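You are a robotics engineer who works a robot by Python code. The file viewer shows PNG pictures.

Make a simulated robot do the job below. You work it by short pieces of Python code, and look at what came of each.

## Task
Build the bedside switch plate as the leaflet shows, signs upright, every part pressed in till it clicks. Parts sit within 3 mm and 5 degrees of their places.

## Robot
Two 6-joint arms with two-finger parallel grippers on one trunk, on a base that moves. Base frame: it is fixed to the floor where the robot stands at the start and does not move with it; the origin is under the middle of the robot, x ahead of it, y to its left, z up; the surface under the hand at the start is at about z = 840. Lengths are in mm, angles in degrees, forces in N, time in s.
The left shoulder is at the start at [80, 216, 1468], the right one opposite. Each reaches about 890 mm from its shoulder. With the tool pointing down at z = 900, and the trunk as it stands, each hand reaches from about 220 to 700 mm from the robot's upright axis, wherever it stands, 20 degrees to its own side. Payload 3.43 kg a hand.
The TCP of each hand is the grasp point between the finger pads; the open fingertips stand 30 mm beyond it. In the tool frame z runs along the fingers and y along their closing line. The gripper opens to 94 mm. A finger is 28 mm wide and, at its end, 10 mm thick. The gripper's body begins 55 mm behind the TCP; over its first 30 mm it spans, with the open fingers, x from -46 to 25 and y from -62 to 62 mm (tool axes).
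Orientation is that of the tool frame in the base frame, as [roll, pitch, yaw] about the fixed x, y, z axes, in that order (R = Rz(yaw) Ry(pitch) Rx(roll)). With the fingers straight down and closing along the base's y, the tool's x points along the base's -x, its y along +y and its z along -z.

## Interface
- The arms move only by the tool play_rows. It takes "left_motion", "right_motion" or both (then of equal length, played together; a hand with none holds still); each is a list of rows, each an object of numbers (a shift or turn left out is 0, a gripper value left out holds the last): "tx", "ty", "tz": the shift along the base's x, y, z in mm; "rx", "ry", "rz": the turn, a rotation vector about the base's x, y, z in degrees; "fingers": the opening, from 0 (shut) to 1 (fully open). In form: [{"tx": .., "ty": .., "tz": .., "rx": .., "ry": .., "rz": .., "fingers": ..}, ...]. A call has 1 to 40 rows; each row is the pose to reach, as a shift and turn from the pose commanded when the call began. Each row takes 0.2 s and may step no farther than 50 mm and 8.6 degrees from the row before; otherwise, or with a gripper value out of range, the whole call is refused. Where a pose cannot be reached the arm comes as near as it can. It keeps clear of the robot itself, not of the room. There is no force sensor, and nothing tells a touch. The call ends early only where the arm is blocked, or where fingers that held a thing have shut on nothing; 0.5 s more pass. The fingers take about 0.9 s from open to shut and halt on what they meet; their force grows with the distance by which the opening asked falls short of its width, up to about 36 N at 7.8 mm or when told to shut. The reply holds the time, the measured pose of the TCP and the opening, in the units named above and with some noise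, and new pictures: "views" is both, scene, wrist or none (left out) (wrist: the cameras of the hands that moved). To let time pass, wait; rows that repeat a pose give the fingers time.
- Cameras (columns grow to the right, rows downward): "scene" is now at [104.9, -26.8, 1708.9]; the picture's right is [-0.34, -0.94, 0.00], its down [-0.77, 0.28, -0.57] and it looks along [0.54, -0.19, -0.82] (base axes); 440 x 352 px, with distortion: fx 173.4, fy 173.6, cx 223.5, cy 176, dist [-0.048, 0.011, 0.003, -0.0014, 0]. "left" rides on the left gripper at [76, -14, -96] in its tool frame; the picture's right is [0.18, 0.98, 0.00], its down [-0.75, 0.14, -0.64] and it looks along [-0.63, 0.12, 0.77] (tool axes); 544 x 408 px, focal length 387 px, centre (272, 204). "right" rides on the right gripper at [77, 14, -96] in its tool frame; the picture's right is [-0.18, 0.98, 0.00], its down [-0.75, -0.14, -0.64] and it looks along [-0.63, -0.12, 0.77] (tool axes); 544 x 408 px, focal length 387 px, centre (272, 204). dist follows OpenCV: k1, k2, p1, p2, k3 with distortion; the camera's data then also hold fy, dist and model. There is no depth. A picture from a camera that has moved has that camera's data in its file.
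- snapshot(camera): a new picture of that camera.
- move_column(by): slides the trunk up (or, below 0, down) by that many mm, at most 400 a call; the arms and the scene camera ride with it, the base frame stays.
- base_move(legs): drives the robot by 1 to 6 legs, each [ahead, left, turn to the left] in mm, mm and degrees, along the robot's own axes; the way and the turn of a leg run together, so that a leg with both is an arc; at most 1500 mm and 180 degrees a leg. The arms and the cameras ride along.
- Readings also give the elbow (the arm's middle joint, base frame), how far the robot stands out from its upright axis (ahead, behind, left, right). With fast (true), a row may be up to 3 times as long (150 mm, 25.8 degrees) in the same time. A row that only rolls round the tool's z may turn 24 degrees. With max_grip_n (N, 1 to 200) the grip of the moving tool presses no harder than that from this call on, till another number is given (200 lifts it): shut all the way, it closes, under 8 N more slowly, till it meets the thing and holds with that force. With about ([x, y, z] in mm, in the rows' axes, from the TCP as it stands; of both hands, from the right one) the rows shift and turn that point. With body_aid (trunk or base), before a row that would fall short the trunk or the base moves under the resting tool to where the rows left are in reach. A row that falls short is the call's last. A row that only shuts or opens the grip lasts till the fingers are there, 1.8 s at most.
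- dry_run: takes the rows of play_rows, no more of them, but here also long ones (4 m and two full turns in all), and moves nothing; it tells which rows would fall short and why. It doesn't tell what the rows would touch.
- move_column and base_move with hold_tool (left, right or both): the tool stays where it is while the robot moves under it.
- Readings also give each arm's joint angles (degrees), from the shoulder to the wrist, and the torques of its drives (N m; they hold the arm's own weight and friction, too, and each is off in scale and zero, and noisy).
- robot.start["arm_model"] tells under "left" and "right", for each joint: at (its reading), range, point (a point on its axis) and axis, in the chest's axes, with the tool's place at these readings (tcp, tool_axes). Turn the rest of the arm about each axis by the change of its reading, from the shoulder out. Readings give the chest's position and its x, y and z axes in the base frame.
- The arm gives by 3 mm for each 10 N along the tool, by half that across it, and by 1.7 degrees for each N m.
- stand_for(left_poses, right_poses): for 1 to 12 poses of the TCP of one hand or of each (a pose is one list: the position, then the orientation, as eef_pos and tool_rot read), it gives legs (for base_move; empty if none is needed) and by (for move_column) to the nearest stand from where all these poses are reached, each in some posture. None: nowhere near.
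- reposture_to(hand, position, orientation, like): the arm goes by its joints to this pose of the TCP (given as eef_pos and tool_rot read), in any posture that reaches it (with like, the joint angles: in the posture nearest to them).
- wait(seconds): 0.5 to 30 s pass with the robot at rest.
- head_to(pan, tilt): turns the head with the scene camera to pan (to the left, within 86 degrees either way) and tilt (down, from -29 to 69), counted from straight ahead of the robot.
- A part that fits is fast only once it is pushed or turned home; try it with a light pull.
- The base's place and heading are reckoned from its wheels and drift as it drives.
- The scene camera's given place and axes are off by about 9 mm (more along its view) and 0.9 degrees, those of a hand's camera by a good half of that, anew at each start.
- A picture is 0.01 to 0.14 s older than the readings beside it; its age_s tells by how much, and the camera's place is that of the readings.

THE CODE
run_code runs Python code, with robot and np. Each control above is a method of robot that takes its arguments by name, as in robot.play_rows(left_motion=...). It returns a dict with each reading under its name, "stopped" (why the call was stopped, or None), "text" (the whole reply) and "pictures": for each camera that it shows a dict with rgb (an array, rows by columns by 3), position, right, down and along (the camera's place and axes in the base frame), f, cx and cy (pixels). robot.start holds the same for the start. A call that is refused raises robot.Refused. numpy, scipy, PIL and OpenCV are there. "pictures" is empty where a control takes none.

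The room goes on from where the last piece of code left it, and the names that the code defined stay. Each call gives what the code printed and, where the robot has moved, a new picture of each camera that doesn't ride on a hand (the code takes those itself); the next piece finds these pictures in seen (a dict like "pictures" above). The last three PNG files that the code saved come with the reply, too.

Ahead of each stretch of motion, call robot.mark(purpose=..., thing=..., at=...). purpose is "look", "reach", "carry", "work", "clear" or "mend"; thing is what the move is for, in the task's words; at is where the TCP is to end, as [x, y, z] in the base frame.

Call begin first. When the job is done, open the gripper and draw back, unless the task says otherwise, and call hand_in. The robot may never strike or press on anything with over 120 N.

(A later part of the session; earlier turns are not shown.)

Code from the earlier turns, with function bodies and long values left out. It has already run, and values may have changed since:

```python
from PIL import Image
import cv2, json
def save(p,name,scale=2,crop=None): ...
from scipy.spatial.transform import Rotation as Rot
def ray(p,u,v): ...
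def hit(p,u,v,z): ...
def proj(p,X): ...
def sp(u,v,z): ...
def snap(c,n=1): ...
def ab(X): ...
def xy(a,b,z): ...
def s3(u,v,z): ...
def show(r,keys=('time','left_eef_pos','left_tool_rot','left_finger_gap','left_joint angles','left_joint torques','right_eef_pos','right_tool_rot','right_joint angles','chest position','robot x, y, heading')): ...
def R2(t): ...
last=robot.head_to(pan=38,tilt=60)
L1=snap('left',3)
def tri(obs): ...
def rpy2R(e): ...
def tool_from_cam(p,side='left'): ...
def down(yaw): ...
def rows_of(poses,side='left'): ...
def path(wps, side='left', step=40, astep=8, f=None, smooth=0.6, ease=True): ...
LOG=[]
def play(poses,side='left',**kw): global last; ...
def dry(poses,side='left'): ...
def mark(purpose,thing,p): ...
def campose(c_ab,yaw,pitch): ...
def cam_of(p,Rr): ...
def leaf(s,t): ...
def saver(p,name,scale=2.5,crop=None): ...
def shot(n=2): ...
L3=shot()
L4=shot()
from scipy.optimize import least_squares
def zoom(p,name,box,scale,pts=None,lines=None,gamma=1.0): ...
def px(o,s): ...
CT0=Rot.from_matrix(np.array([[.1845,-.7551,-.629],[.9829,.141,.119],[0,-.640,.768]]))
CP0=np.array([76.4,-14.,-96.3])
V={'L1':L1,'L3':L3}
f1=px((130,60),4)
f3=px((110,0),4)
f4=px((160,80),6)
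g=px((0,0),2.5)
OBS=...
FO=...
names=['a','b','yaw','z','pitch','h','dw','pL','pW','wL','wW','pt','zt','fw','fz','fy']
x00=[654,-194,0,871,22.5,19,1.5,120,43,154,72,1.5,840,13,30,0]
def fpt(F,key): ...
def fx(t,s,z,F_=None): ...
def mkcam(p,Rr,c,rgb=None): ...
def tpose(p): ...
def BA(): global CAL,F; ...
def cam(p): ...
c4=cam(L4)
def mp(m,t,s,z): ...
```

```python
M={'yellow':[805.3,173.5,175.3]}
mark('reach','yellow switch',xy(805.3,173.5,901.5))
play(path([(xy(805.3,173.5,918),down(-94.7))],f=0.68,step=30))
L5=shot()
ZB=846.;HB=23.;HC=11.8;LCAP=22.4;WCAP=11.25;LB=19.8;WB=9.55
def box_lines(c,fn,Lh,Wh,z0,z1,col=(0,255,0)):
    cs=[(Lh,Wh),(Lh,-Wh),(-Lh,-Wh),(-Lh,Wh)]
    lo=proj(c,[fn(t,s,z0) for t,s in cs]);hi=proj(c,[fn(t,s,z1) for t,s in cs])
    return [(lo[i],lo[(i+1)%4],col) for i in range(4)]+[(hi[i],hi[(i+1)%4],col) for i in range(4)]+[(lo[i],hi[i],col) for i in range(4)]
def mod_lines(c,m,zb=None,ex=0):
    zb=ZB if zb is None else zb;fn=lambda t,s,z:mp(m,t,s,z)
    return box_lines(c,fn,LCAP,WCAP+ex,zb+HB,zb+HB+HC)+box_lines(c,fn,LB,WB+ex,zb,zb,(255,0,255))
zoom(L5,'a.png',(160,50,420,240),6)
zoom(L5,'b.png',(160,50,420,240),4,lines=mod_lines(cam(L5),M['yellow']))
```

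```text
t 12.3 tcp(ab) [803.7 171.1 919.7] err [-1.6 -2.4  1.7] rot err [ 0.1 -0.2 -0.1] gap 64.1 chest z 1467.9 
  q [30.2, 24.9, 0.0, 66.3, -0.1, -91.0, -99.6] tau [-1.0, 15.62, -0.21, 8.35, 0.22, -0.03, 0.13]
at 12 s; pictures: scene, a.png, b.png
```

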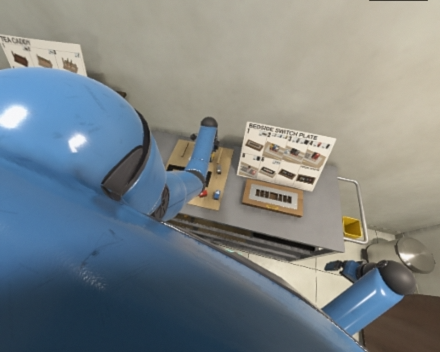

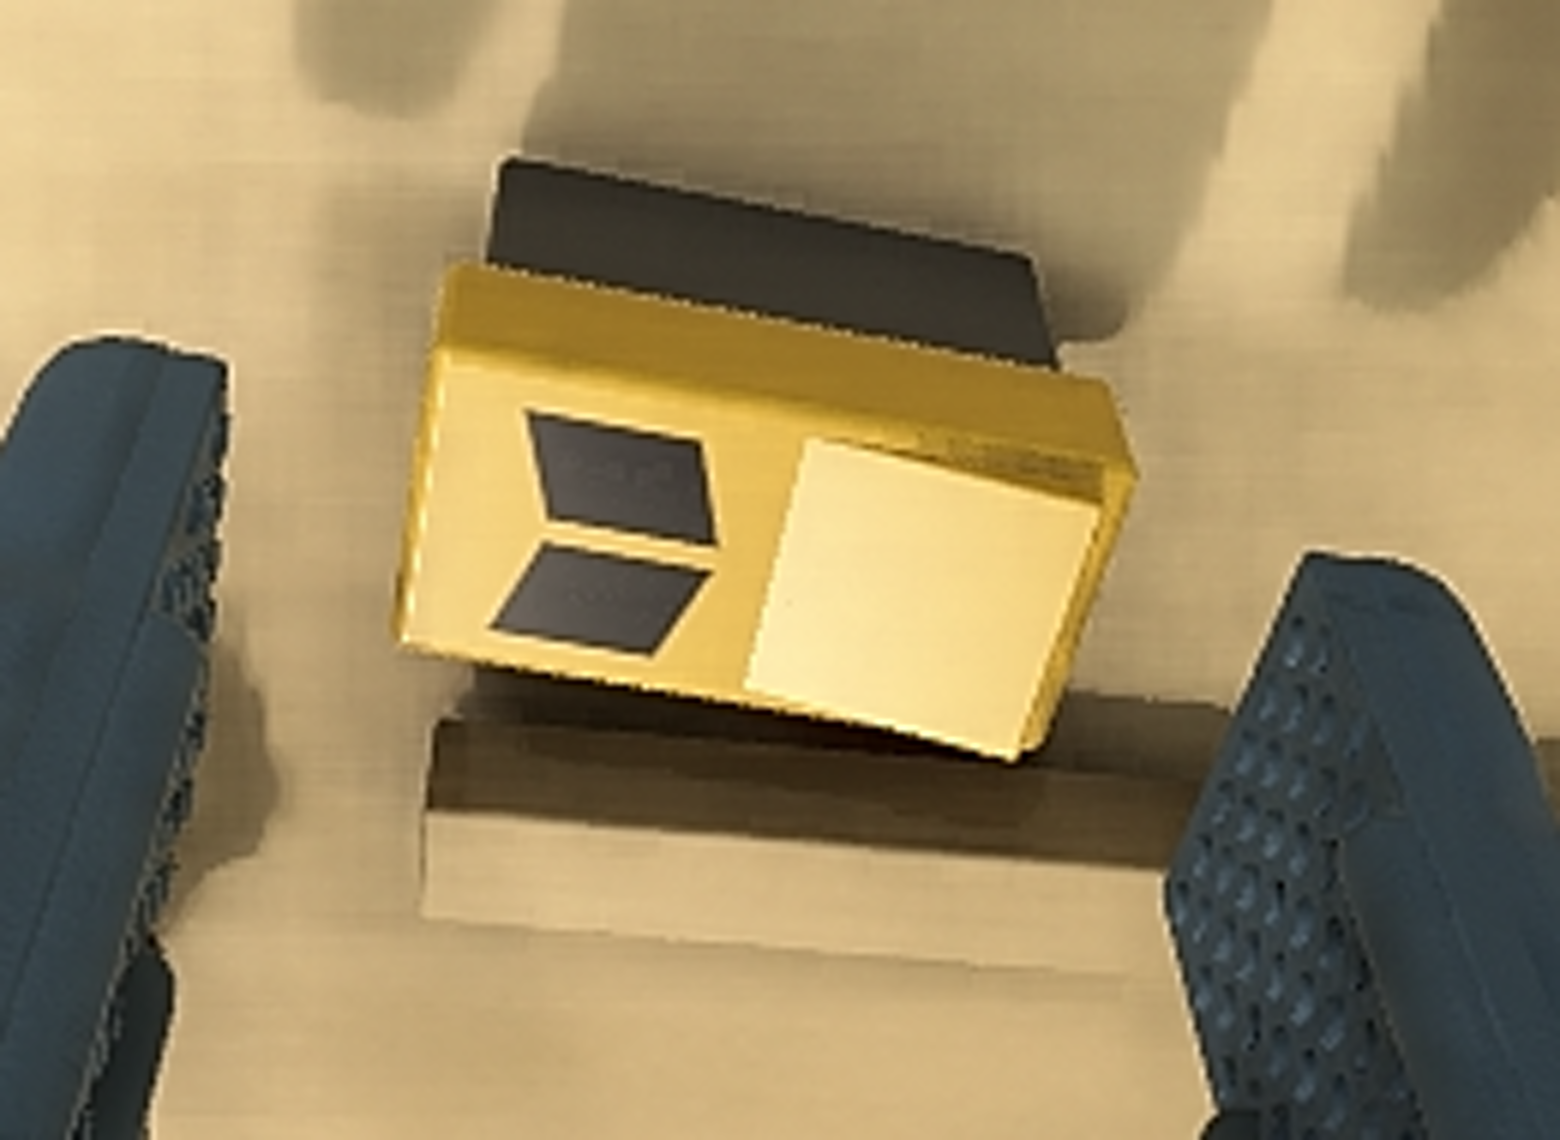

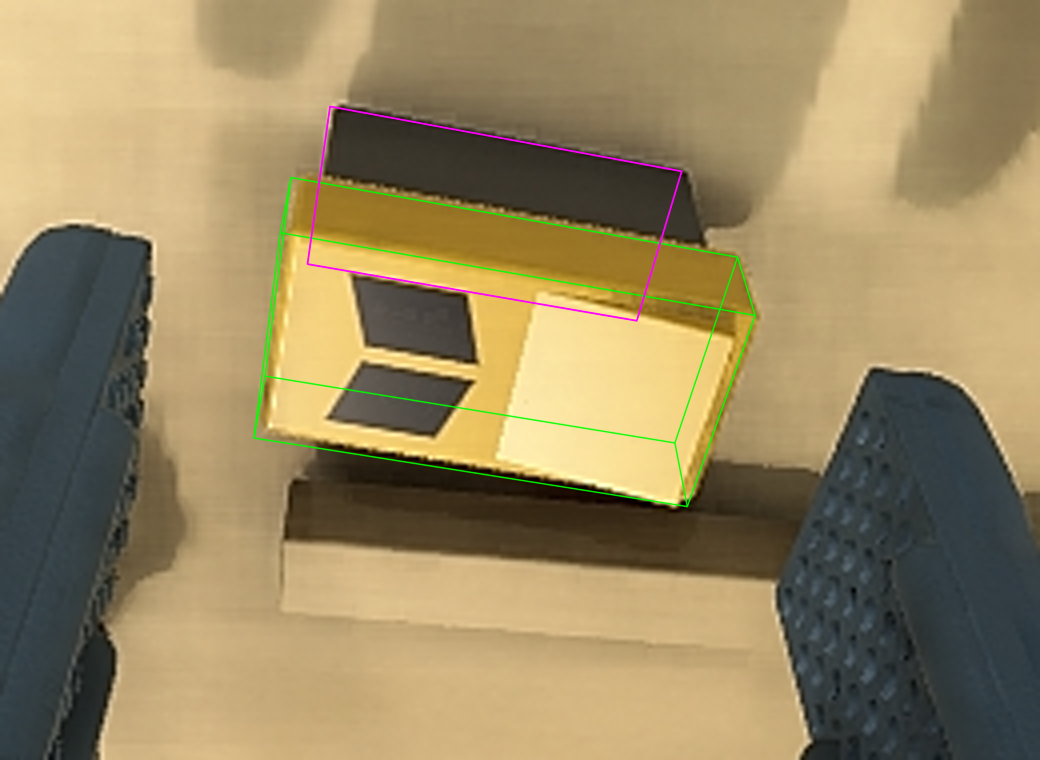

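```python
f5=px((160,50),6)
def camc(p): return mkcam(*p['cmd'],CAL,p['rgb'])
bk4=[f4(*q) for q in [(405,286),(533,315),(543,394),(419,365),(415,380),(539,409),(493,469),(368,441)]]
bk5=[f5(*q) for q in [(525,408),(701,438),(719,548),(546,520),(542,541),(714,570),(653,657),(486,628)]]
for fn in (cam,camc):
    ca,cb=fn(L4),fn(L5)
    print([ (ab(tri([(ca,*p),(cb,*q)])[0]),tri([(ca,*p),(cb,*q)])[1][0].round(2)) for p,q in zip(bk4,bk5)][:4])
    def res(x):
        m=x[:3];Lc,Wc,Lb,hb,hc,zb=x[3:];Wb=Wc-1.6
        P=[mp(m,Lc,-Wc,zb+hb+hc),mp(m,Lc,Wc,zb+hb+hc),mp(m,-Lc,-Wc,zb+hb+hc),mp(m,-Lc,Wc,zb+hb+hc),mp(m,Lc,-Wc,zb+hb),mp(m,-Lc,-Wc,zb+hb),mp(m,Lb,-Wb,zb),mp(m,-Lb,-Wb,zb)]
        U=[f4(*q) for q in [(340,231),(300,448),(849,358),(777,566),(360,170),(839,292),(405,84),(803,186)]]
        U2=[f5(*q) for q in [(434,344),(391,646),(1141,470),(1038,752),(446,259),(1108,380),(501,153),(1031,255)]]
        return np.r_[(proj(ca,P)-U).ravel(),(proj(cb,P)-U2).ravel()]
    s=least_squares(res,[810,185,175,22.5,11,19,22,14,846]);print(s.x,s.fun)
C=Rot.from_matrix(np.stack([L5['right'],L5['down'],L5['along']],1))*CT0.inv()
print(ab(L5['position']-C.apply(CP0)-L5['cmd'][0]))
print(last['text'])
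# forward kinematics from joint readings
AM=robot.start['arm_model']['left']
def fk(r):
    q=np.array(r['left_joint angles'])-AM['at'];p=np.array(AM['tcp']);Rr=Rot.from_matrix(np.array(AM['tool_axes']).T)
    for i in range(6,-1,-1):
        ax=np.array(AM['axis'][i])
        if not ax.any(): continue
        Q=Rot.from_rotvec(ax/np.linalg.norm(ax)*q[i],degrees=True);p=np.array(AM['point'][i])+Q.apply(p-AM['point'][i]);Rr=Q*Rr
    Cc=Rot.from_matrix(np.array(r['chest axes']).T)
    return np.array(r['chest position'])+Cc.apply(p),Cc*Rr
for ps,r in LOG: print(ab(fk(r)[0]-ps[0]),ab(np.array(r['left_eef_pos'])-ps[0]),r['chest position'])
```

```text
[(array([790.6, 196. , 904.8]), np.float64(0.31)), (array([800.1, 192.4, 899.5]), np.float64(0.06)), (array([801.8, 186.8, 901.3]), np.float64(0.06)), (array([792.3, 192.9, 910.3]), np.float64(0.12))]
[805.  177.8 175.1  21.3  10.6  19.   21.7  11.5 854.2] [ 1.5  0.2  0.7 -0.4 -0.1  0.  -0.6 -1.6  0.7 -0.4  0.5 -0.3  0.9 -0.2
  0.   0.1 -1.1  0.1 -0.7  0.7 -0.3  0.1 -0.1  0.5 -0.4  0.1  0.6  0.2
 -0.6  0.2  0.  -0.1]
[(array([791.6, 207.9, 925. ]), np.float64(0.46)), (array([799.7, 203.2, 917.5]), np.float64(0.01)), (array([801.1, 199.1, 920.1]), np.float64(0.24)), (array([793.2, 214.7, 945.3]), np.float64(0.18))]
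[805.  182.9 175.2  20.1  10.   18.   20.7  10.9 862.3] [ 2.3 -0.2  1.5 -1.  -0.1 -0.7 -0.4 -2.6  1.4 -0.6  0.5 -0.9  1.4 -0.3
  0.  -0.2 -1.6  0.4 -1.3  1.2 -0.3  0.7 -0.2  1.2 -0.9  0.3  0.7  0.6
 -0.9  0.3  0.1  0.1]
[-1.6 -1.4  1.6]
time: 12.3
left_eef_pos: [799.1, -191.6, 919.7]
left_tool_rot: [179.8, -0.1, 59.7]
left_finger_gap: 64.1
left_joint angles: [30.2, 24.9, 0.0, 66.3, -0.1, -91.0, -99.6]
left_joint torques: [-1.0, 15.62, -0.21, 8.35, 0.22, -0.03, 0.13]
left_elbow: [501.4, -78.6, 1154.5]
right_eef_pos: [108.1, -549.5, 1000.1]
right_tool_rot: [-179.9, 0.1, 129.3]
right_finger_gap: 94.2
right_joint angles: [15.5, -8.5, 0.0, 123.5, -0.1, -114.9, -15.6]
right_joint torques: [0.27, 6.19, -0.1, 5.61, -0.03, -0.04, -0.04]
right_elbow: [-12.4, -269.5, 1103.4]
left joints allow a turn about the tool's z of: [70.0, -270.0]
trunk travel left (down, up): [-800.0, 40.0]
robot x, y, heading: [108.7, -85.7, -50.6]
stands out: [570.0, 364.0, 564.0, 355.0]
chest position: [109.5, -88.1, 1467.9]
chest axes: [[0.632, -0.775, -0.0003], [0.775, 0.632, 0.0001], [0.0001, -0.0003, 1.0]]
head pan, tilt: [38.0, 59.9]
[0.1 2.3 1.1] [-0.5  1.1 -0.8] [109.4, -88.1, 1467.9]
[-1.8  1.4 -0.8] [-1.2  0.7 -1.1] [109.2, -87.7, 1467.9]
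[-0.4  0.5  1.5] [-0.1  0.4  1.4] [109.0, -87.9, 1467.9]
[-1.1 -1.5  1.5] [-1.6 -2.4  1.7] [109.5, -88.1, 1467.9]
at 12 s; pictures: none, as the robot has not moved
```

```python
def tpose(p):
    C=Rot.from_matrix(np.stack([p['right'],p['down'],p['along']],1))*CT0.inv()
    ps=[p['cmd'][0],p['position']-C.apply(CP0)];Rs=[p['cmd'][1],C];w=[.15,1];wr=[.3,.3]
    if 'read' in p:
        r=p['read'];ps+=[np.array(r['left_eef_pos']),fk(r)[0]];Rs+=[rpy2R(r['left_tool_rot']),fk(r)[1]];w+=[1.3,1];wr+=[1,.7]
    return np.average(ps,0,w),Rot.concatenate(Rs).mean(wr)
L1['read']={'left_eef_pos':[438.,-411.,999.],'left_tool_rot':[180,.1,129.3],'left_joint angles':[-23.6,10.8,0,101.4,0,-112.2,23.6],'chest position':[109.3,-88,1467.9],'chest axes':[[.632,-.775,0],[.775,.632,0],[0,0,1]]}
FO+=[(1,-32.05,f5(228,362)),(1,32.05,f5(1306,553)),(-1,32.05,f5(1164,885))]
BA()
ca,cb=cam(L4),cam(L5)
s=least_squares(res,[810,185,175,22.5,11,19,22,14,846]);print(s.x,s.fun)
U2=[f5(*q) for q in [(434,344),(391,646),(1141,470),(1038,752),(446,259),(1108,380),(501,153),(1031,255)]]
for zb in (844,846,848,850):
    def res2(x):
        m=x[:3];Lc,Wc,Lb,hb,hc=x[3:];Wb=Wc-1.6
        P=[mp(m,Lc,-Wc,zb+hb+hc),mp(m,Lc,Wc,zb+hb+hc),mp(m,-Lc,-Wc,zb+hb+hc),mp(m,-Lc,Wc,zb+hb+hc),mp(m,Lc,-Wc,zb+hb),mp(m,-Lc,-Wc,zb+hb),mp(m,Lb,-Wb,zb),mp(m,-Lb,-Wb,zb)]
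        return (proj(cb,P)-U2).ravel()
    s=least_squares(res2,[810,185,175,22.5,11,19,22,14]);print(zb,s.x.round(2).tolist(),np.abs(s.fun).max())
print(ab(tpose(L5)[0]))
```

```text
cal [ 1.05 -4.3   4.27  0.25 -0.15 -0.21] [0.86 0.47 1.56 0.14 0.14 0.14]
{'a': (np.float64(646.02), np.float64(0.6)), 'b': (np.float64(-198.79), np.float64(0.6)), 'yaw': (np.float64(-0.45), np.float64(0.17)), 'z': (np.float64(874.46), np.float64(1.38)), 'pitch': (np.float64(23.25), np.float64(0.12)), 'h': (np.float64(20.08), np.float64(0.12)), 'dw': (np.float64(1.66), np.float64(0.19)), 'pL': (np.float64(121.17), np.float64(0.62)), 'pW': (np.float64(43.47), np.float64(0.26)), 'wL': (np.float64(149.03), np.float64(0.76)), 'wW': (np.float64(69.1), np.float64(0.37)), 'pt': (np.float64(2.15), np.float64(0.23)), 'zt': (np.float64(840.79), np.float64(1.44)), 'fw': (np.float64(13.36), np.float64(0.19)), 'fz': (np.float64(29.7), np.float64(0.99)), 'fy': (np.float64(0.22), np.float64(0.41))}
[[-0.01  0.01 -0.08  0.07  0.13  0.  ]
 [ 0.01 -0.01  0.08 -0.17  0.03  0.  ]]
rms 0.25800763770746155 finger [-0.08  0.08  0.02 -0.72 -0.8  -0.26  0.54 -0.46  0.07  0.28  0.33 -0.53
  0.1   0.7  -0.    0.28 -0.08 -0.21 -0.19  0.85]
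[805.4 171.9 175.2  22.7  11.3  20.3  22.9  12.3 843.8] [ 0.8  0.6 -0.1  0.3  0.2  0.8 -0.5 -0.6  0.1 -0.2  0.7  0.3  0.4 -0.1
  0.2  0.4 -0.5 -0.2 -0.2  0.2 -0.5 -0.4 -0.2 -0.2  0.  -0.1  0.4 -0.2
 -0.3  0.2 -0.2 -0.3]
844 [805.48, 172.01, 175.07, 22.65, 11.19, 20.28, 22.89, 12.52] 0.4803271710318313
846 [805.31, 172.96, 175.07, 22.38, 11.05, 20.04, 22.65, 12.37] 0.4836331980896489
848 [805.15, 173.92, 175.07, 22.1, 10.91, 19.79, 22.42, 12.21] 0.4870192005229228
850 [804.98, 174.88, 175.06, 21.82, 10.78, 19.55, 22.18, 12.06] 0.4904880051781788
[803.9 171.7 919.5]
at 12 s; pictures: none, as the robot has not moved
```

```python
pg=xy(805.8,174.2,901.5);Rg=down(-94.9)
play([(xy(805.8,174.2,906),Rg,.68),(pg,Rg,.68),(pg,Rg,0.)])
L6=shot()
zoom(L6,'a.png',(170,70,420,250),6)
print(ab(tpose(L6)[0]))
```

```text
t 14.3 tcp(ab) [804.9 174.5 902.1] err [-0.9  0.3  0.6] rot err [ 0.   0.1 -0.2] gap 43.7 chest z 1467.9 
  q [30.5, 25.9, 0.0, 61.6, 0.0, -87.6, -100.2] tau [-0.87, 16.18, -0.29, 7.65, 0.25, 0.06, 0.07]
[805.  174.7 902.2]
at 14 s; pictures: scene, a.png
```

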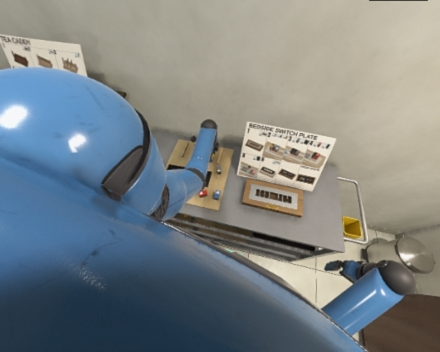

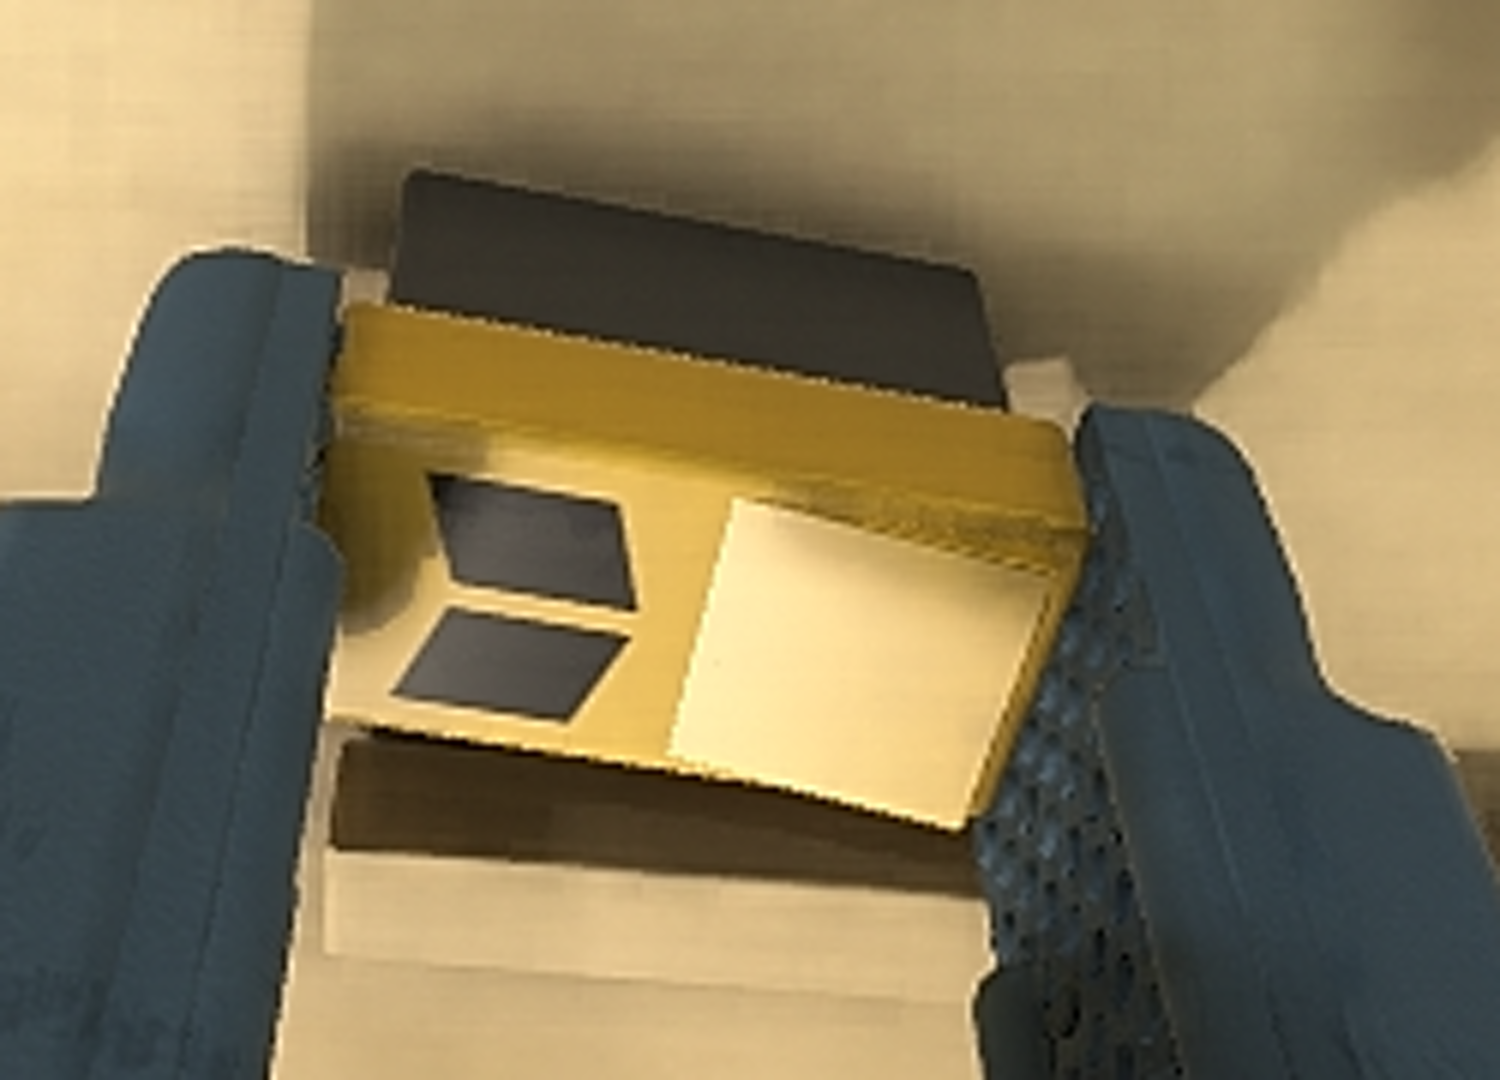

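```python
BAY={'yellow':3.5,'blue':2.5,'white':1.5,'socket':0,'dimmer':-1.5,'blank':-2.5,'red':-3.5}
def bay(n,z): return fx(0,BAY[n]*F['pitch'],z)
mark('carry','yellow switch',bay('yellow',907))
wps=[(xy(804,172,950),down(-94.9)),(xy(690,80,975),down(0)),(bay('yellow',965),down(89.5))]
try:
    play(path(wps,astep=18,step=45))
except robot.Refused as e:
    print('refused',e);play(path(wps,astep=8.4,step=45))
L7=shot()
def plate_lines(c):
    ls=[]
    for n,k in BAY.items():
        w=F['pitch']*(1 if n=='socket' else .5)-F['dw']
        ls+=box_lines(c,lambda t,s,z:fx(t,s+k*F['pitch'],z),F['h'],w,F['z'],F['z'])[:4]
    ls+=box_lines(c,fx,F['pW'],F['pL'],F['z'],F['z'])[:4]+box_lines(c,fx,F['wW'],F['wL'],F['z']-F['pt'],F['z'])[:4]
    return [l for l in ls if np.abs(np.r_[l[0],l[1]]).max()<3000]
zoom(L7,'a.png',(0,0,544,340),2.8,lines=plate_lines(cam(L7)))
zoom(L7,'b.png',(140,0,440,260),5)
```

```text
refused row 3 steps farther than a row can; nothing moved
t 19.8 tcp(ab) [ 646.2 -117.2  965.4] err [-0.5  0.2  0.4] rot err [ 0.1  0.2 -0.3] gap 43.7 chest z 1467.9 
  q [-10.1, 11.5, 0.0, 94.1, 0.0, -105.8, 124.7] tau [-1.08, 12.83, -0.22, 7.83, 0.26, 0.01, 0.03]
at 20 s; pictures: scene, a.png, b.png
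```

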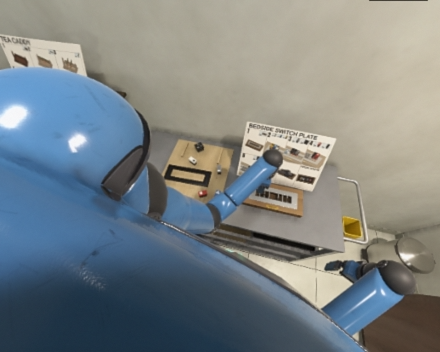

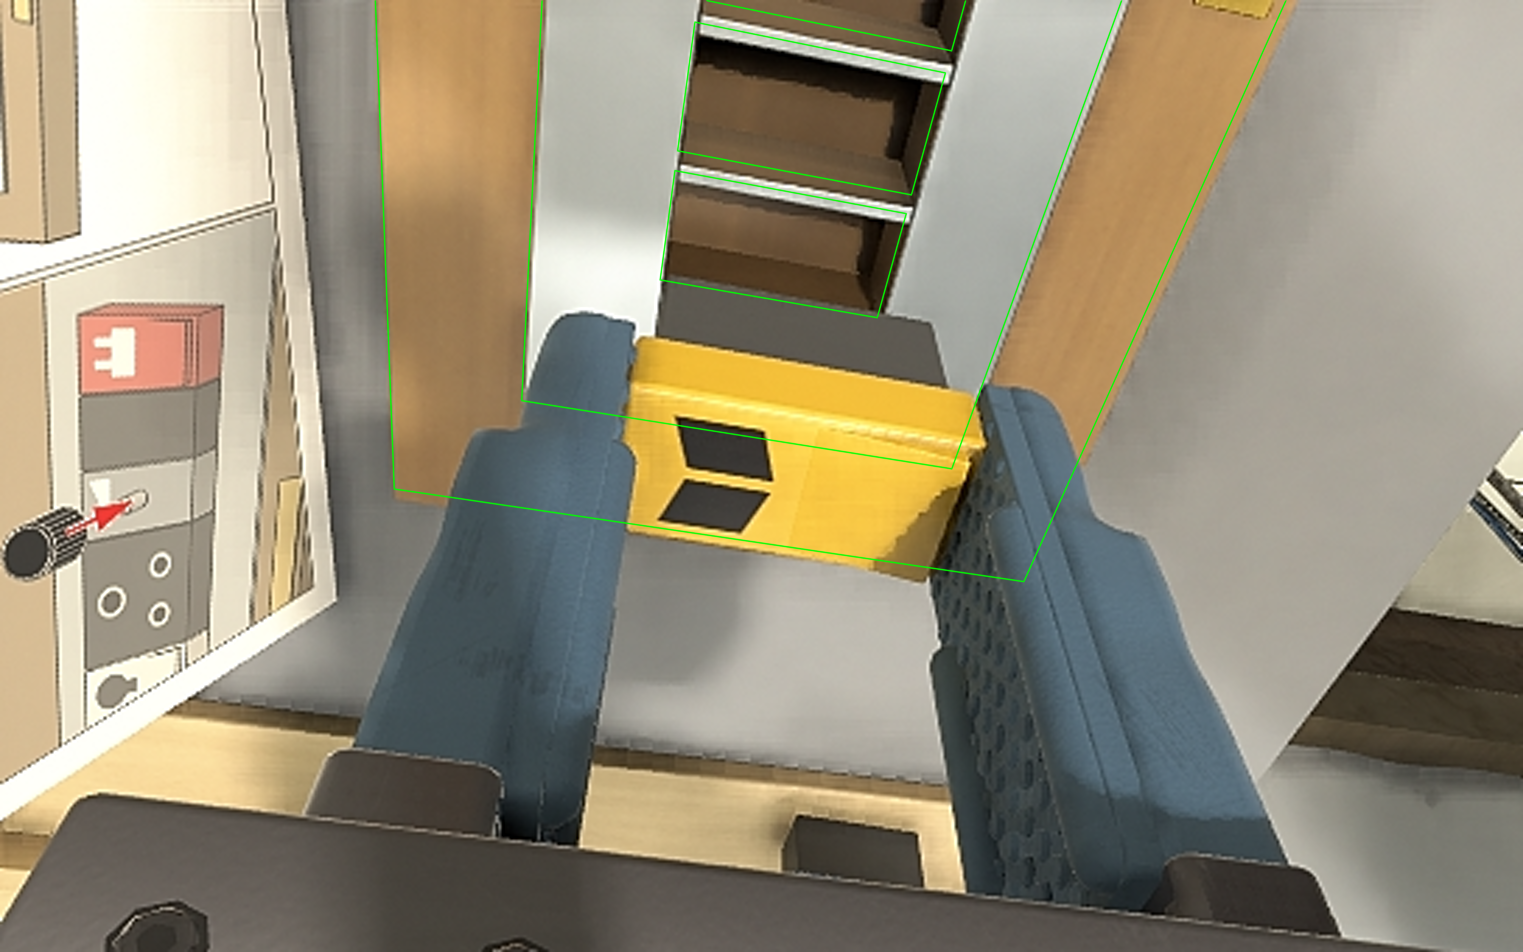

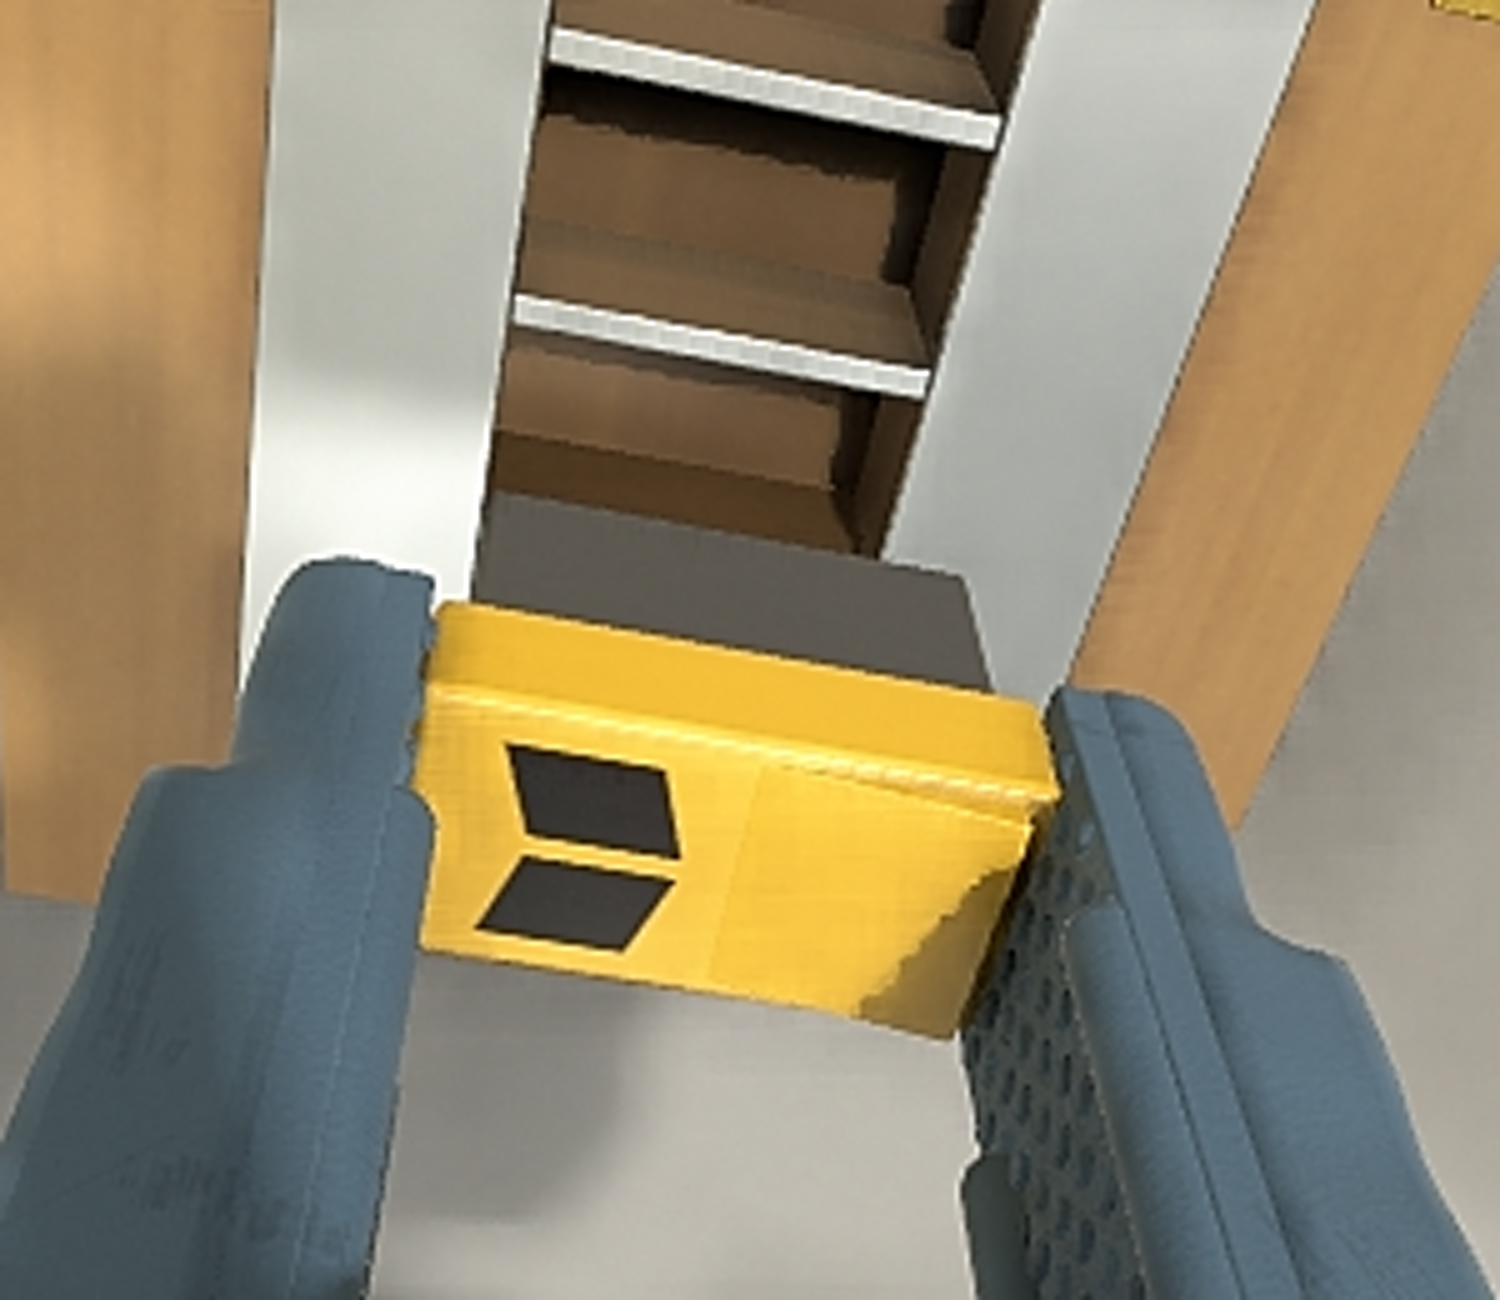

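```python
from scipy.ndimage import map_coordinates, gaussian_filter
f7=px((140,0),5)
V['L7']=L7
OBS+=[('L7',('div',2,1),f7(551,44)),('L7',('div',2,-1),f7(999,134)),('L7',('div',3,1),f7(513,307)),('L7',('div',3,-1),f7(928,385)),('L7',('wd',1,1),f7(6,889))]
BA()
def chan(rgb,k):
    r=rgb.astype(float)
    if k=='Y': return r.mean(2)
    if k=='B': return r[...,2]
    if k=='S': return (r[...,0]-r[...,2])
def edges(c,segs,rad=4,mask=None,step=2.5,thr=4):
    # segs: (P0,P1,inside point,channel,polarity: +1 inside brighter, -1 darker, 0 any)
    out=[];ims={}
    for si,(P0_,P1_,Pin,k,pol) in enumerate(segs):
        if k not in ims: ims[k]=[gaussian_filter(chan(c['rgb'],k),.5)] if k!='C' else [gaussian_filter(c['rgb'][...,j].astype(float),.5) for j in range(3)]
        n=max(2,int(np.linalg.norm(P1_-P0_)/step))
        for t in (np.arange(n)+.5)/n:
            X=P0_+(P1_-P0_)*t
            if (X-c['position'])@c['along']<30: continue
            q,q2,qi=proj(c,[X,X+(P1_-P0_)*.01,X+(Pin-X)*.01])
            if not(rad+2<q[0]<542-rad and rad+2<q[1]<406-rad): continue
            if mask is not None and not mask[int(q[1]),int(q[0])]: continue
            d=(q2-q)/np.linalg.norm(q2-q);nn=np.array([-d[1],d[0]])
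            if nn@(qi-q)<0: nn=-nn
            ss=np.arange(-rad-1,rad+1.01,.1)
            pts=q[None,None]+ss[:,None,None]*nn+np.arange(-2,3)[None,:,None]*d-.5
            pr=np.array([map_coordinates(im,[pts[...,1],pts[...,0]],order=1).mean(1) for im in ims[k]])
            gr=pr[:,20:]-pr[:,:-20]
            gr=np.linalg.norm(gr,axis=0)/np.sqrt(len(gr)) if pol==0 else gr[0]*pol
            i=gr.argmax()
            if gr[i]<thr or i<3 or i>len(gr)-4: continue
            w=np.clip(gr[max(0,i-10):i+11]-.6*gr[i],0,None);o=(w*ss[10:-10][max(0,i-10):i+11]).sum()/w.sum()
            out.append((si,t,q+o*nn,nn,o))
    return out
def rect_segs(fn,Lh,Wh,z,k,pol,which=(0,1,2,3),trim=1.5):
    # 0:+t 1:-s 2:-t 3:+s
    E=[((Lh,Wh-trim),(Lh,-Wh+trim)),((Lh-trim,-Wh),(-Lh+trim,-Wh)),((-Lh,-Wh+trim),(-Lh,Wh-trim)),((-Lh+trim,Wh),(Lh-trim,Wh))]
    return [(fn(*E[i][0],z),fn(*E[i][1],z),fn(0,0,z),k,pol) for i in which]
# module in the tool frame: sign end toward -y, its left (s) toward -x, up = -z
def inhand(h):
    Q=Rot.from_rotvec(h[3:6],degrees=True)
    return lambda t,s,z:np.array(h[:3])+Q.apply([-s,-t,-z])   # z from the body's bottom
def camt(p): return mkcam(np.zeros(3),Rot.identity(),CAL,p['rgb'])
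def held_segs(h,d,ex=0):
    fn=inhand(h);Lc,Wc,Lb,Wb,hb,hc=d;Wc+=ex;Wb+=ex;c0=fn(0,-Wb,hb/2);c1=fn(0,-Wc,hb+hc/2)
    return [(fn(Lb-2,-Wb,0),fn(-Lb+2,-Wb,0),c0,'C',0),(fn(Lb,-Wb,2),fn(Lb,-Wb,hb-6),c0,'C',0),(fn(-Lb,-Wb,2),fn(-Lb,-Wb,hb-6),c0,'C',0),
      (fn(Lb-1,-Wc,hb),fn(-Lb+1,-Wc,hb),c1,'C',0),(fn(Lc-5,Wc,hb+hc),fn(0,Wc,hb+hc),c1,'C',0),(fn(-Lc,-Wc,hb+2),fn(-Lc,-Wc,hb+hc-2),c1,'C',0),(fn(Lc,-Wc,hb+2),fn(Lc,-Wc,hb+hc-2),c1,'C',0)]
def eres(c,segs,ms):
    X=np.array([segs[si][0]+(segs[si][1]-segs[si][0])*t for si,t,_,_,_ in ms])
    return ((proj(c,X)-np.array([m[2] for m in ms]))*np.array([m[3] for m in ms])).sum(1)
for LL in (L6,L7):
  ct=camt(LL)
  for zz in (54.5,55.5,56.5):
    x=np.array([0,0,0,0,22.3,11,19.9,22.6])
    un=lambda x:([x[0],x[1],zz,x[2],0,x[3]],[x[4],x[5],x[6],x[5]-1.5,x[7],12])
    for it in range(3):
        ms=edges(ct,held_segs(*un(x)),rad=4 if it==0 else 2,step=1.5)
        s=least_squares(lambda x:np.r_[eres(ct,held_segs(*un(x)),ms)/.3,x[2]/.3,x[3]/.3],x,loss='soft_l1');x=s.x
    print(zz,x.round(2).tolist(),len(ms),np.std(s.fun)*.3)
zoom(L7,'a.png',(200,80,380,230),8,pts=[m[2] for m in ms],lines=[tuple(proj(ct,[sg[0],sg[1]])) for sg in held_segs(*un(x))])
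```

```text
cal [ 1.66 -4.55  3.21  0.23 -0.11 -0.24] [0.66 0.46 1.31 0.13 0.13 0.14]
{'a': (np.float64(645.5), np.float64(0.42)), 'b': (np.float64(-198.22), np.float64(0.51)), 'yaw': (np.float64(-0.47), np.float64(0.16)), 'z': (np.float64(875.62), np.float64(1.21)), 'pitch': (np.float64(23.25), np.float64(0.12)), 'h': (np.float64(20.1), np.float64(0.11)), 'dw': (np.float64(1.65), np.float64(0.19)), 'pL': (np.float64(121.19), np.float64(0.61)), 'pW': (np.float64(43.49), np.float64(0.25)), 'wL': (np.float64(149.06), np.float64(0.74)), 'wW': (np.float64(69.15), np.float64(0.35)), 'pt': (np.float64(2.11), np.float64(0.22)), 'zt': (np.float64(841.9), np.float64(1.31)), 'fw': (np.float64(13.47), np.float64(0.16)), 'fz': (np.float64(29.76), np.float64(0.98)), 'fy': (np.float64(0.57), np.float64(0.31))}
[[ 0.19  0.28  0.13  0.05  0.09 -0.02]
 [-0.26  0.02  0.31 -0.17  0.08 -0.04]
 [ 0.06 -0.3  -0.47 -0.05  0.05  0.08]]
rms 0.2539821358186289 finger [ 0.13  0.11  0.17 -0.68 -1.03 -0.26  0.34 -0.46  0.04  0.27  0.34 -0.49
  0.1   0.73 -0.17  0.25  0.06 -0.15 -0.08  0.9 ]
54.5 [-0.54, 0.0, 0.38, 0.22, 22.12, 11.2, 19.78, 22.03] 87 0.25411410336881074
55.5 [-1.12, 0.12, 0.4, 0.22, 22.28, 11.31, 19.92, 22.16] 87 0.25493299052240376
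56.5 [-1.7, 0.25, 0.41, 0.23, 22.44, 11.42, 20.05, 22.29] 88 0.254353855834323
54.5 [-0.4, -0.38, 1.01, 0.61, 22.15, 11.06, 20.12, 22.21] 87 0.23250368958767645
55.5 [0.19, -0.24, 1.02, 0.62, 22.3, 10.01, 20.26, 22.34] 84 0.23825253490439766
56.5 [-0.38, -0.12, 1.03, 0.62, 22.46, 10.11, 20.39, 22.47] 84 0.24036998497778939
at 20 s; pictures: a.png
```

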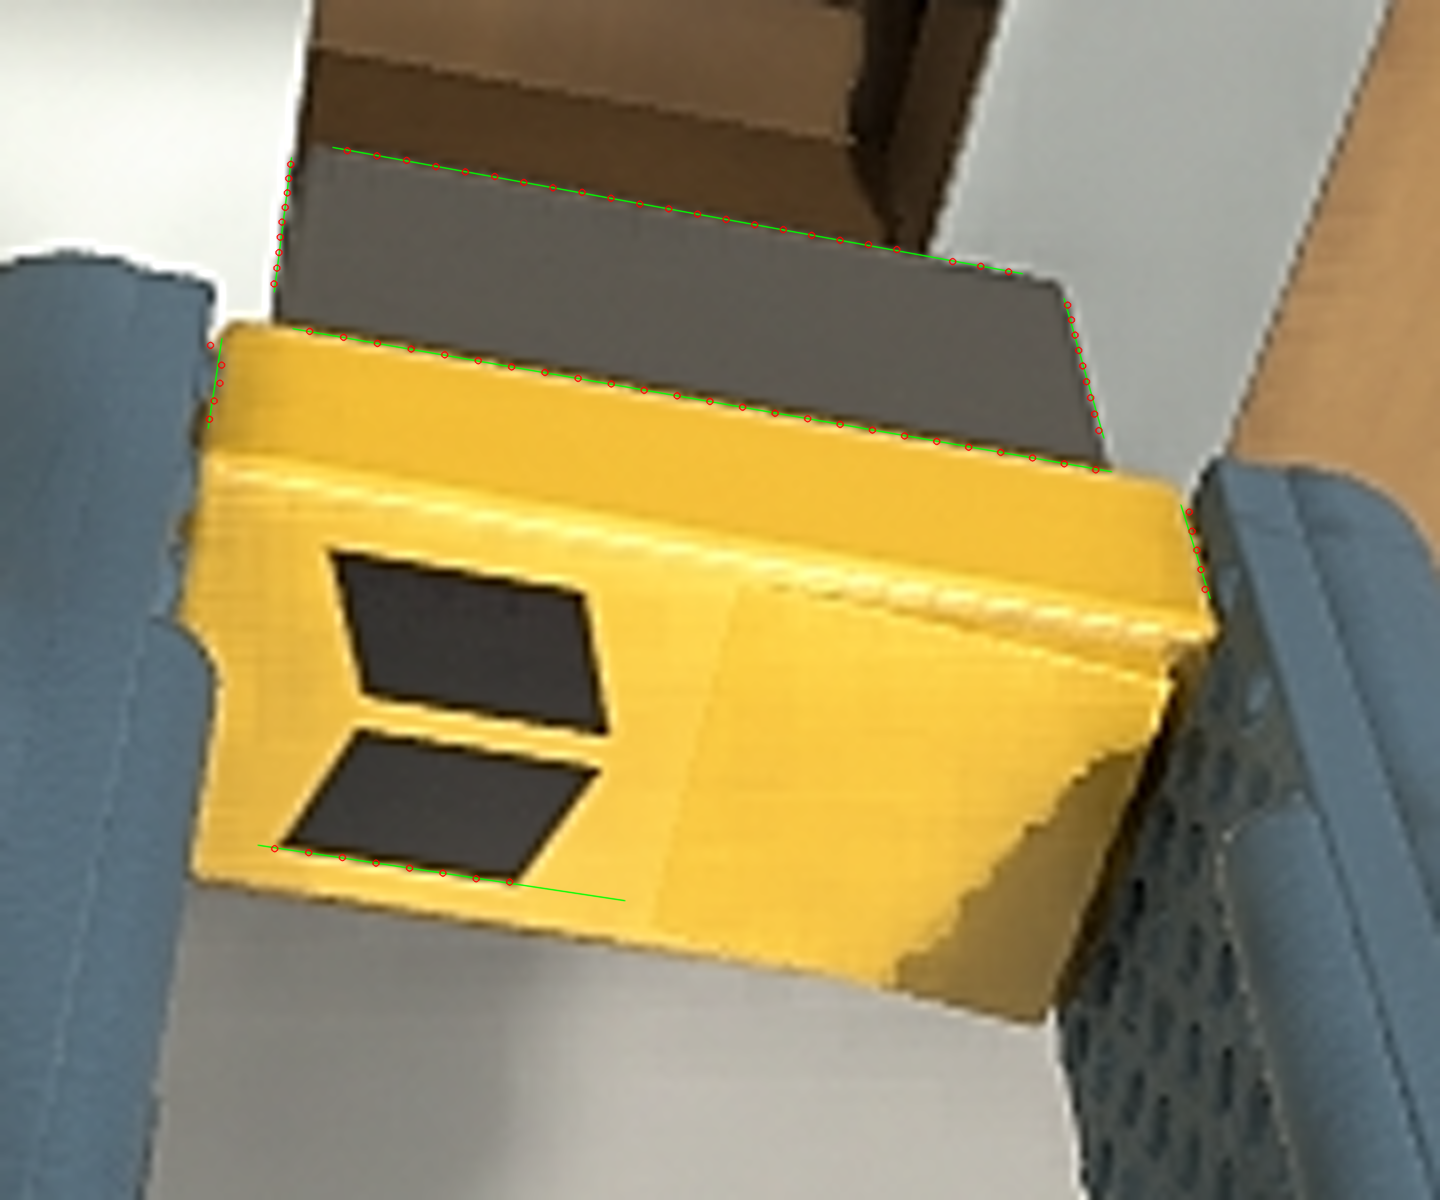

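```python
DIM=[22.25,11.28,19.9,9.75,22.15,12.]
H=[-1.0,0.05,55.3,0.4,0,0.3]
play(path([(xy(646.3,-117.8,934.5),down(89.8))],step=20))
L8=shot()
def gmask(top=95):
    m=np.ones((408,544),np.uint8)
    cv2.fillPoly(m,[np.array([(0,275),(103,262),(122,255),(160,148),(182,146),(194,106),(230,106),(232,top),(338,top+14),(345,130),(382,134),(394,178),(415,186),(465,300),(544,320),(544,408),(0,408)])],0)
    return m
def plate_segs(empty):
    sg=rect_segs(fx,F['pW'],F['pL'],F['z'],'B',1)+rect_segs(fx,F['wW'],F['wL'],F['z']-F['pt'],'S',1,which=(0,2,3))
    for n in empty:
        k=BAY[n];w=F['pitch']*(1 if n=='socket' else .5)-F['dw']
        sg+=rect_segs(lambda t,s,z:fx(t,s+k*F['pitch'],z),F['h'],w,F['z'],'B',-1)
    return sg
def locate(p,empty,mask=None,draw='a.png',box=(100,0,480,240),extra=[]):
    p0,R0=tpose(p);sg=plate_segs(empty)+extra;x=np.zeros(6);mask=gmask() if mask is None else mask
    mk=lambda x:mkcam(p0+x[:3],Rot.from_rotvec(x[3:],degrees=True)*R0,CAL,p['rgb'])
    for it in range(3):
        ms=edges(mk(x),sg,rad=5 if it==0 else 2.5,mask=mask)
        s=least_squares(lambda x:np.r_[eres(mk(x),sg,ms)/.7,x[:3]/.6,x[3:]/.15],x,loss='soft_l1');x=s.x
    e=eres(mk(x),sg,ms);ids=np.array([m[0] for m in ms])
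    with np.printoptions(precision=2): print('locate: read',ab(p0),'vis',ab(p0+x[:3]),'cmd',ab(p['cmd'][0]),'drot',ab(x[3:]),'rms',e.std().round(2),{int(i):float(e[ids==i].mean().round(1)) for i in set(ids)})
    if draw: zoom(p,draw,box,4,pts=[m[2] for m in ms])
    p['vis']=(p0+x[:3],Rot.from_rotvec(x[3:],degrees=True)*R0)
    return p['vis']
def toplate(X):
    q=ab(X);r=R2(-np.radians(F['yaw']))@(q[:2]-[F['a'],F['b']]);return np.array([r[0],r[1],q[2]-F['z']])
def offset(p,n,h):
    P,Q=p['vis'];fn=inhand(h);w=lambda t,s,z:toplate(P+Q.apply(fn(t,s,z)))
    o=w(0,0,0)-[0,BAY[n]*F['pitch'],0];dt=w(1,0,0)-w(0,0,0);dz=w(0,0,1)-w(0,0,0)
    with np.printoptions(precision=2): print('bottom offset t,s,z',o,'yaw',np.degrees(dt[1]).round(2),'lean t,s',np.degrees(dz[:2]))
    return o,np.degrees(dt[1])
def fit_held(p,h0,ex=0,draw='b.png',box=(200,60,380,230),rad=3):
    ct=camt(p);x=np.array(h0,float)
    for it in range(3):
        ms=edges(ct,held_segs(x,DIM,ex),rad=rad if it==0 else 1.8,step=1.5)
        s=least_squares(lambda x:np.r_[eres(ct,held_segs(x,DIM,ex),ms)/.5,(x[2]-h0[2])/.4,(x[1]-.05)/.15,(x[3]-.4)/.2,x[4]/.7,(x[5]-.25)/.2],x,loss='soft_l1');x=s.x
    print('held',x.round(2).tolist(),len(ms),(np.std(s.fun)*.5).round(2))
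    if draw: zoom(p,draw,box,7,lines=[tuple(proj(ct,[sg[0],sg[1]])) for sg in held_segs(x,DIM,ex)])
    return x
EMPTY=list(BAY)
locate(L8,EMPTY);H=fit_held(L8,H,rad=2);offset(L8,'yellow',H)
locate(L7,EMPTY,draw=None)
```

```text
t 20.8 tcp(ab) [ 646.  -117.1  934.7] err [-0.3  0.7  0.2] rot err [ 0.1  0.2 -0.2] gap 43.7 chest z 1467.9 
  q [-10.1, 10.9, 0.0, 89.2, 0.0, -100.4, 125.1] tau [-0.45, 11.93, -0.14, 8.51, 0.23, 0.07, 0.04]
locate: read [ 645.95 -116.55  934.12] vis [ 645.58 -116.44  933.45] cmd [ 646.3 -117.8  934.5] drot [-0.01  0.02  0.03] rms 0.57 {0: -0.5, 2: -0.7, 4: 0.2, 5: 0.2, 6: 0.0, 8: 1.0, 11: 0.7, 12: 0.5, 13: 0.9, 14: 0.3, 15: 0.9, 17: 0.9, 18: 1.2}
held [-0.99, 0.06, 55.43, 0.54, 0.25, 0.3] 87 0.24
bottom offset t,s,z [-0.86  1.52  2.4 ] yaw -0.13 lean t,s [-0.34  0.14]
locate: read [ 645.97 -116.92  965.33] vis [ 645.94 -116.99  963.82] cmd [ 646.67 -117.43  965.  ] drot [ 0.   -0.03  0.05] rms 0.48 {0: -0.5, 2: -0.6, 4: 0.2, 5: 0.2, 6: -0.1, 7: 0.6, 8: 0.8, 9: 0.5, 11: 0.7, 12: 0.4, 13: 0.6, 14: 0.3, 17: 0.6, 18: 0.9}
at 21 s; pictures: scene, a.png, b.png
```

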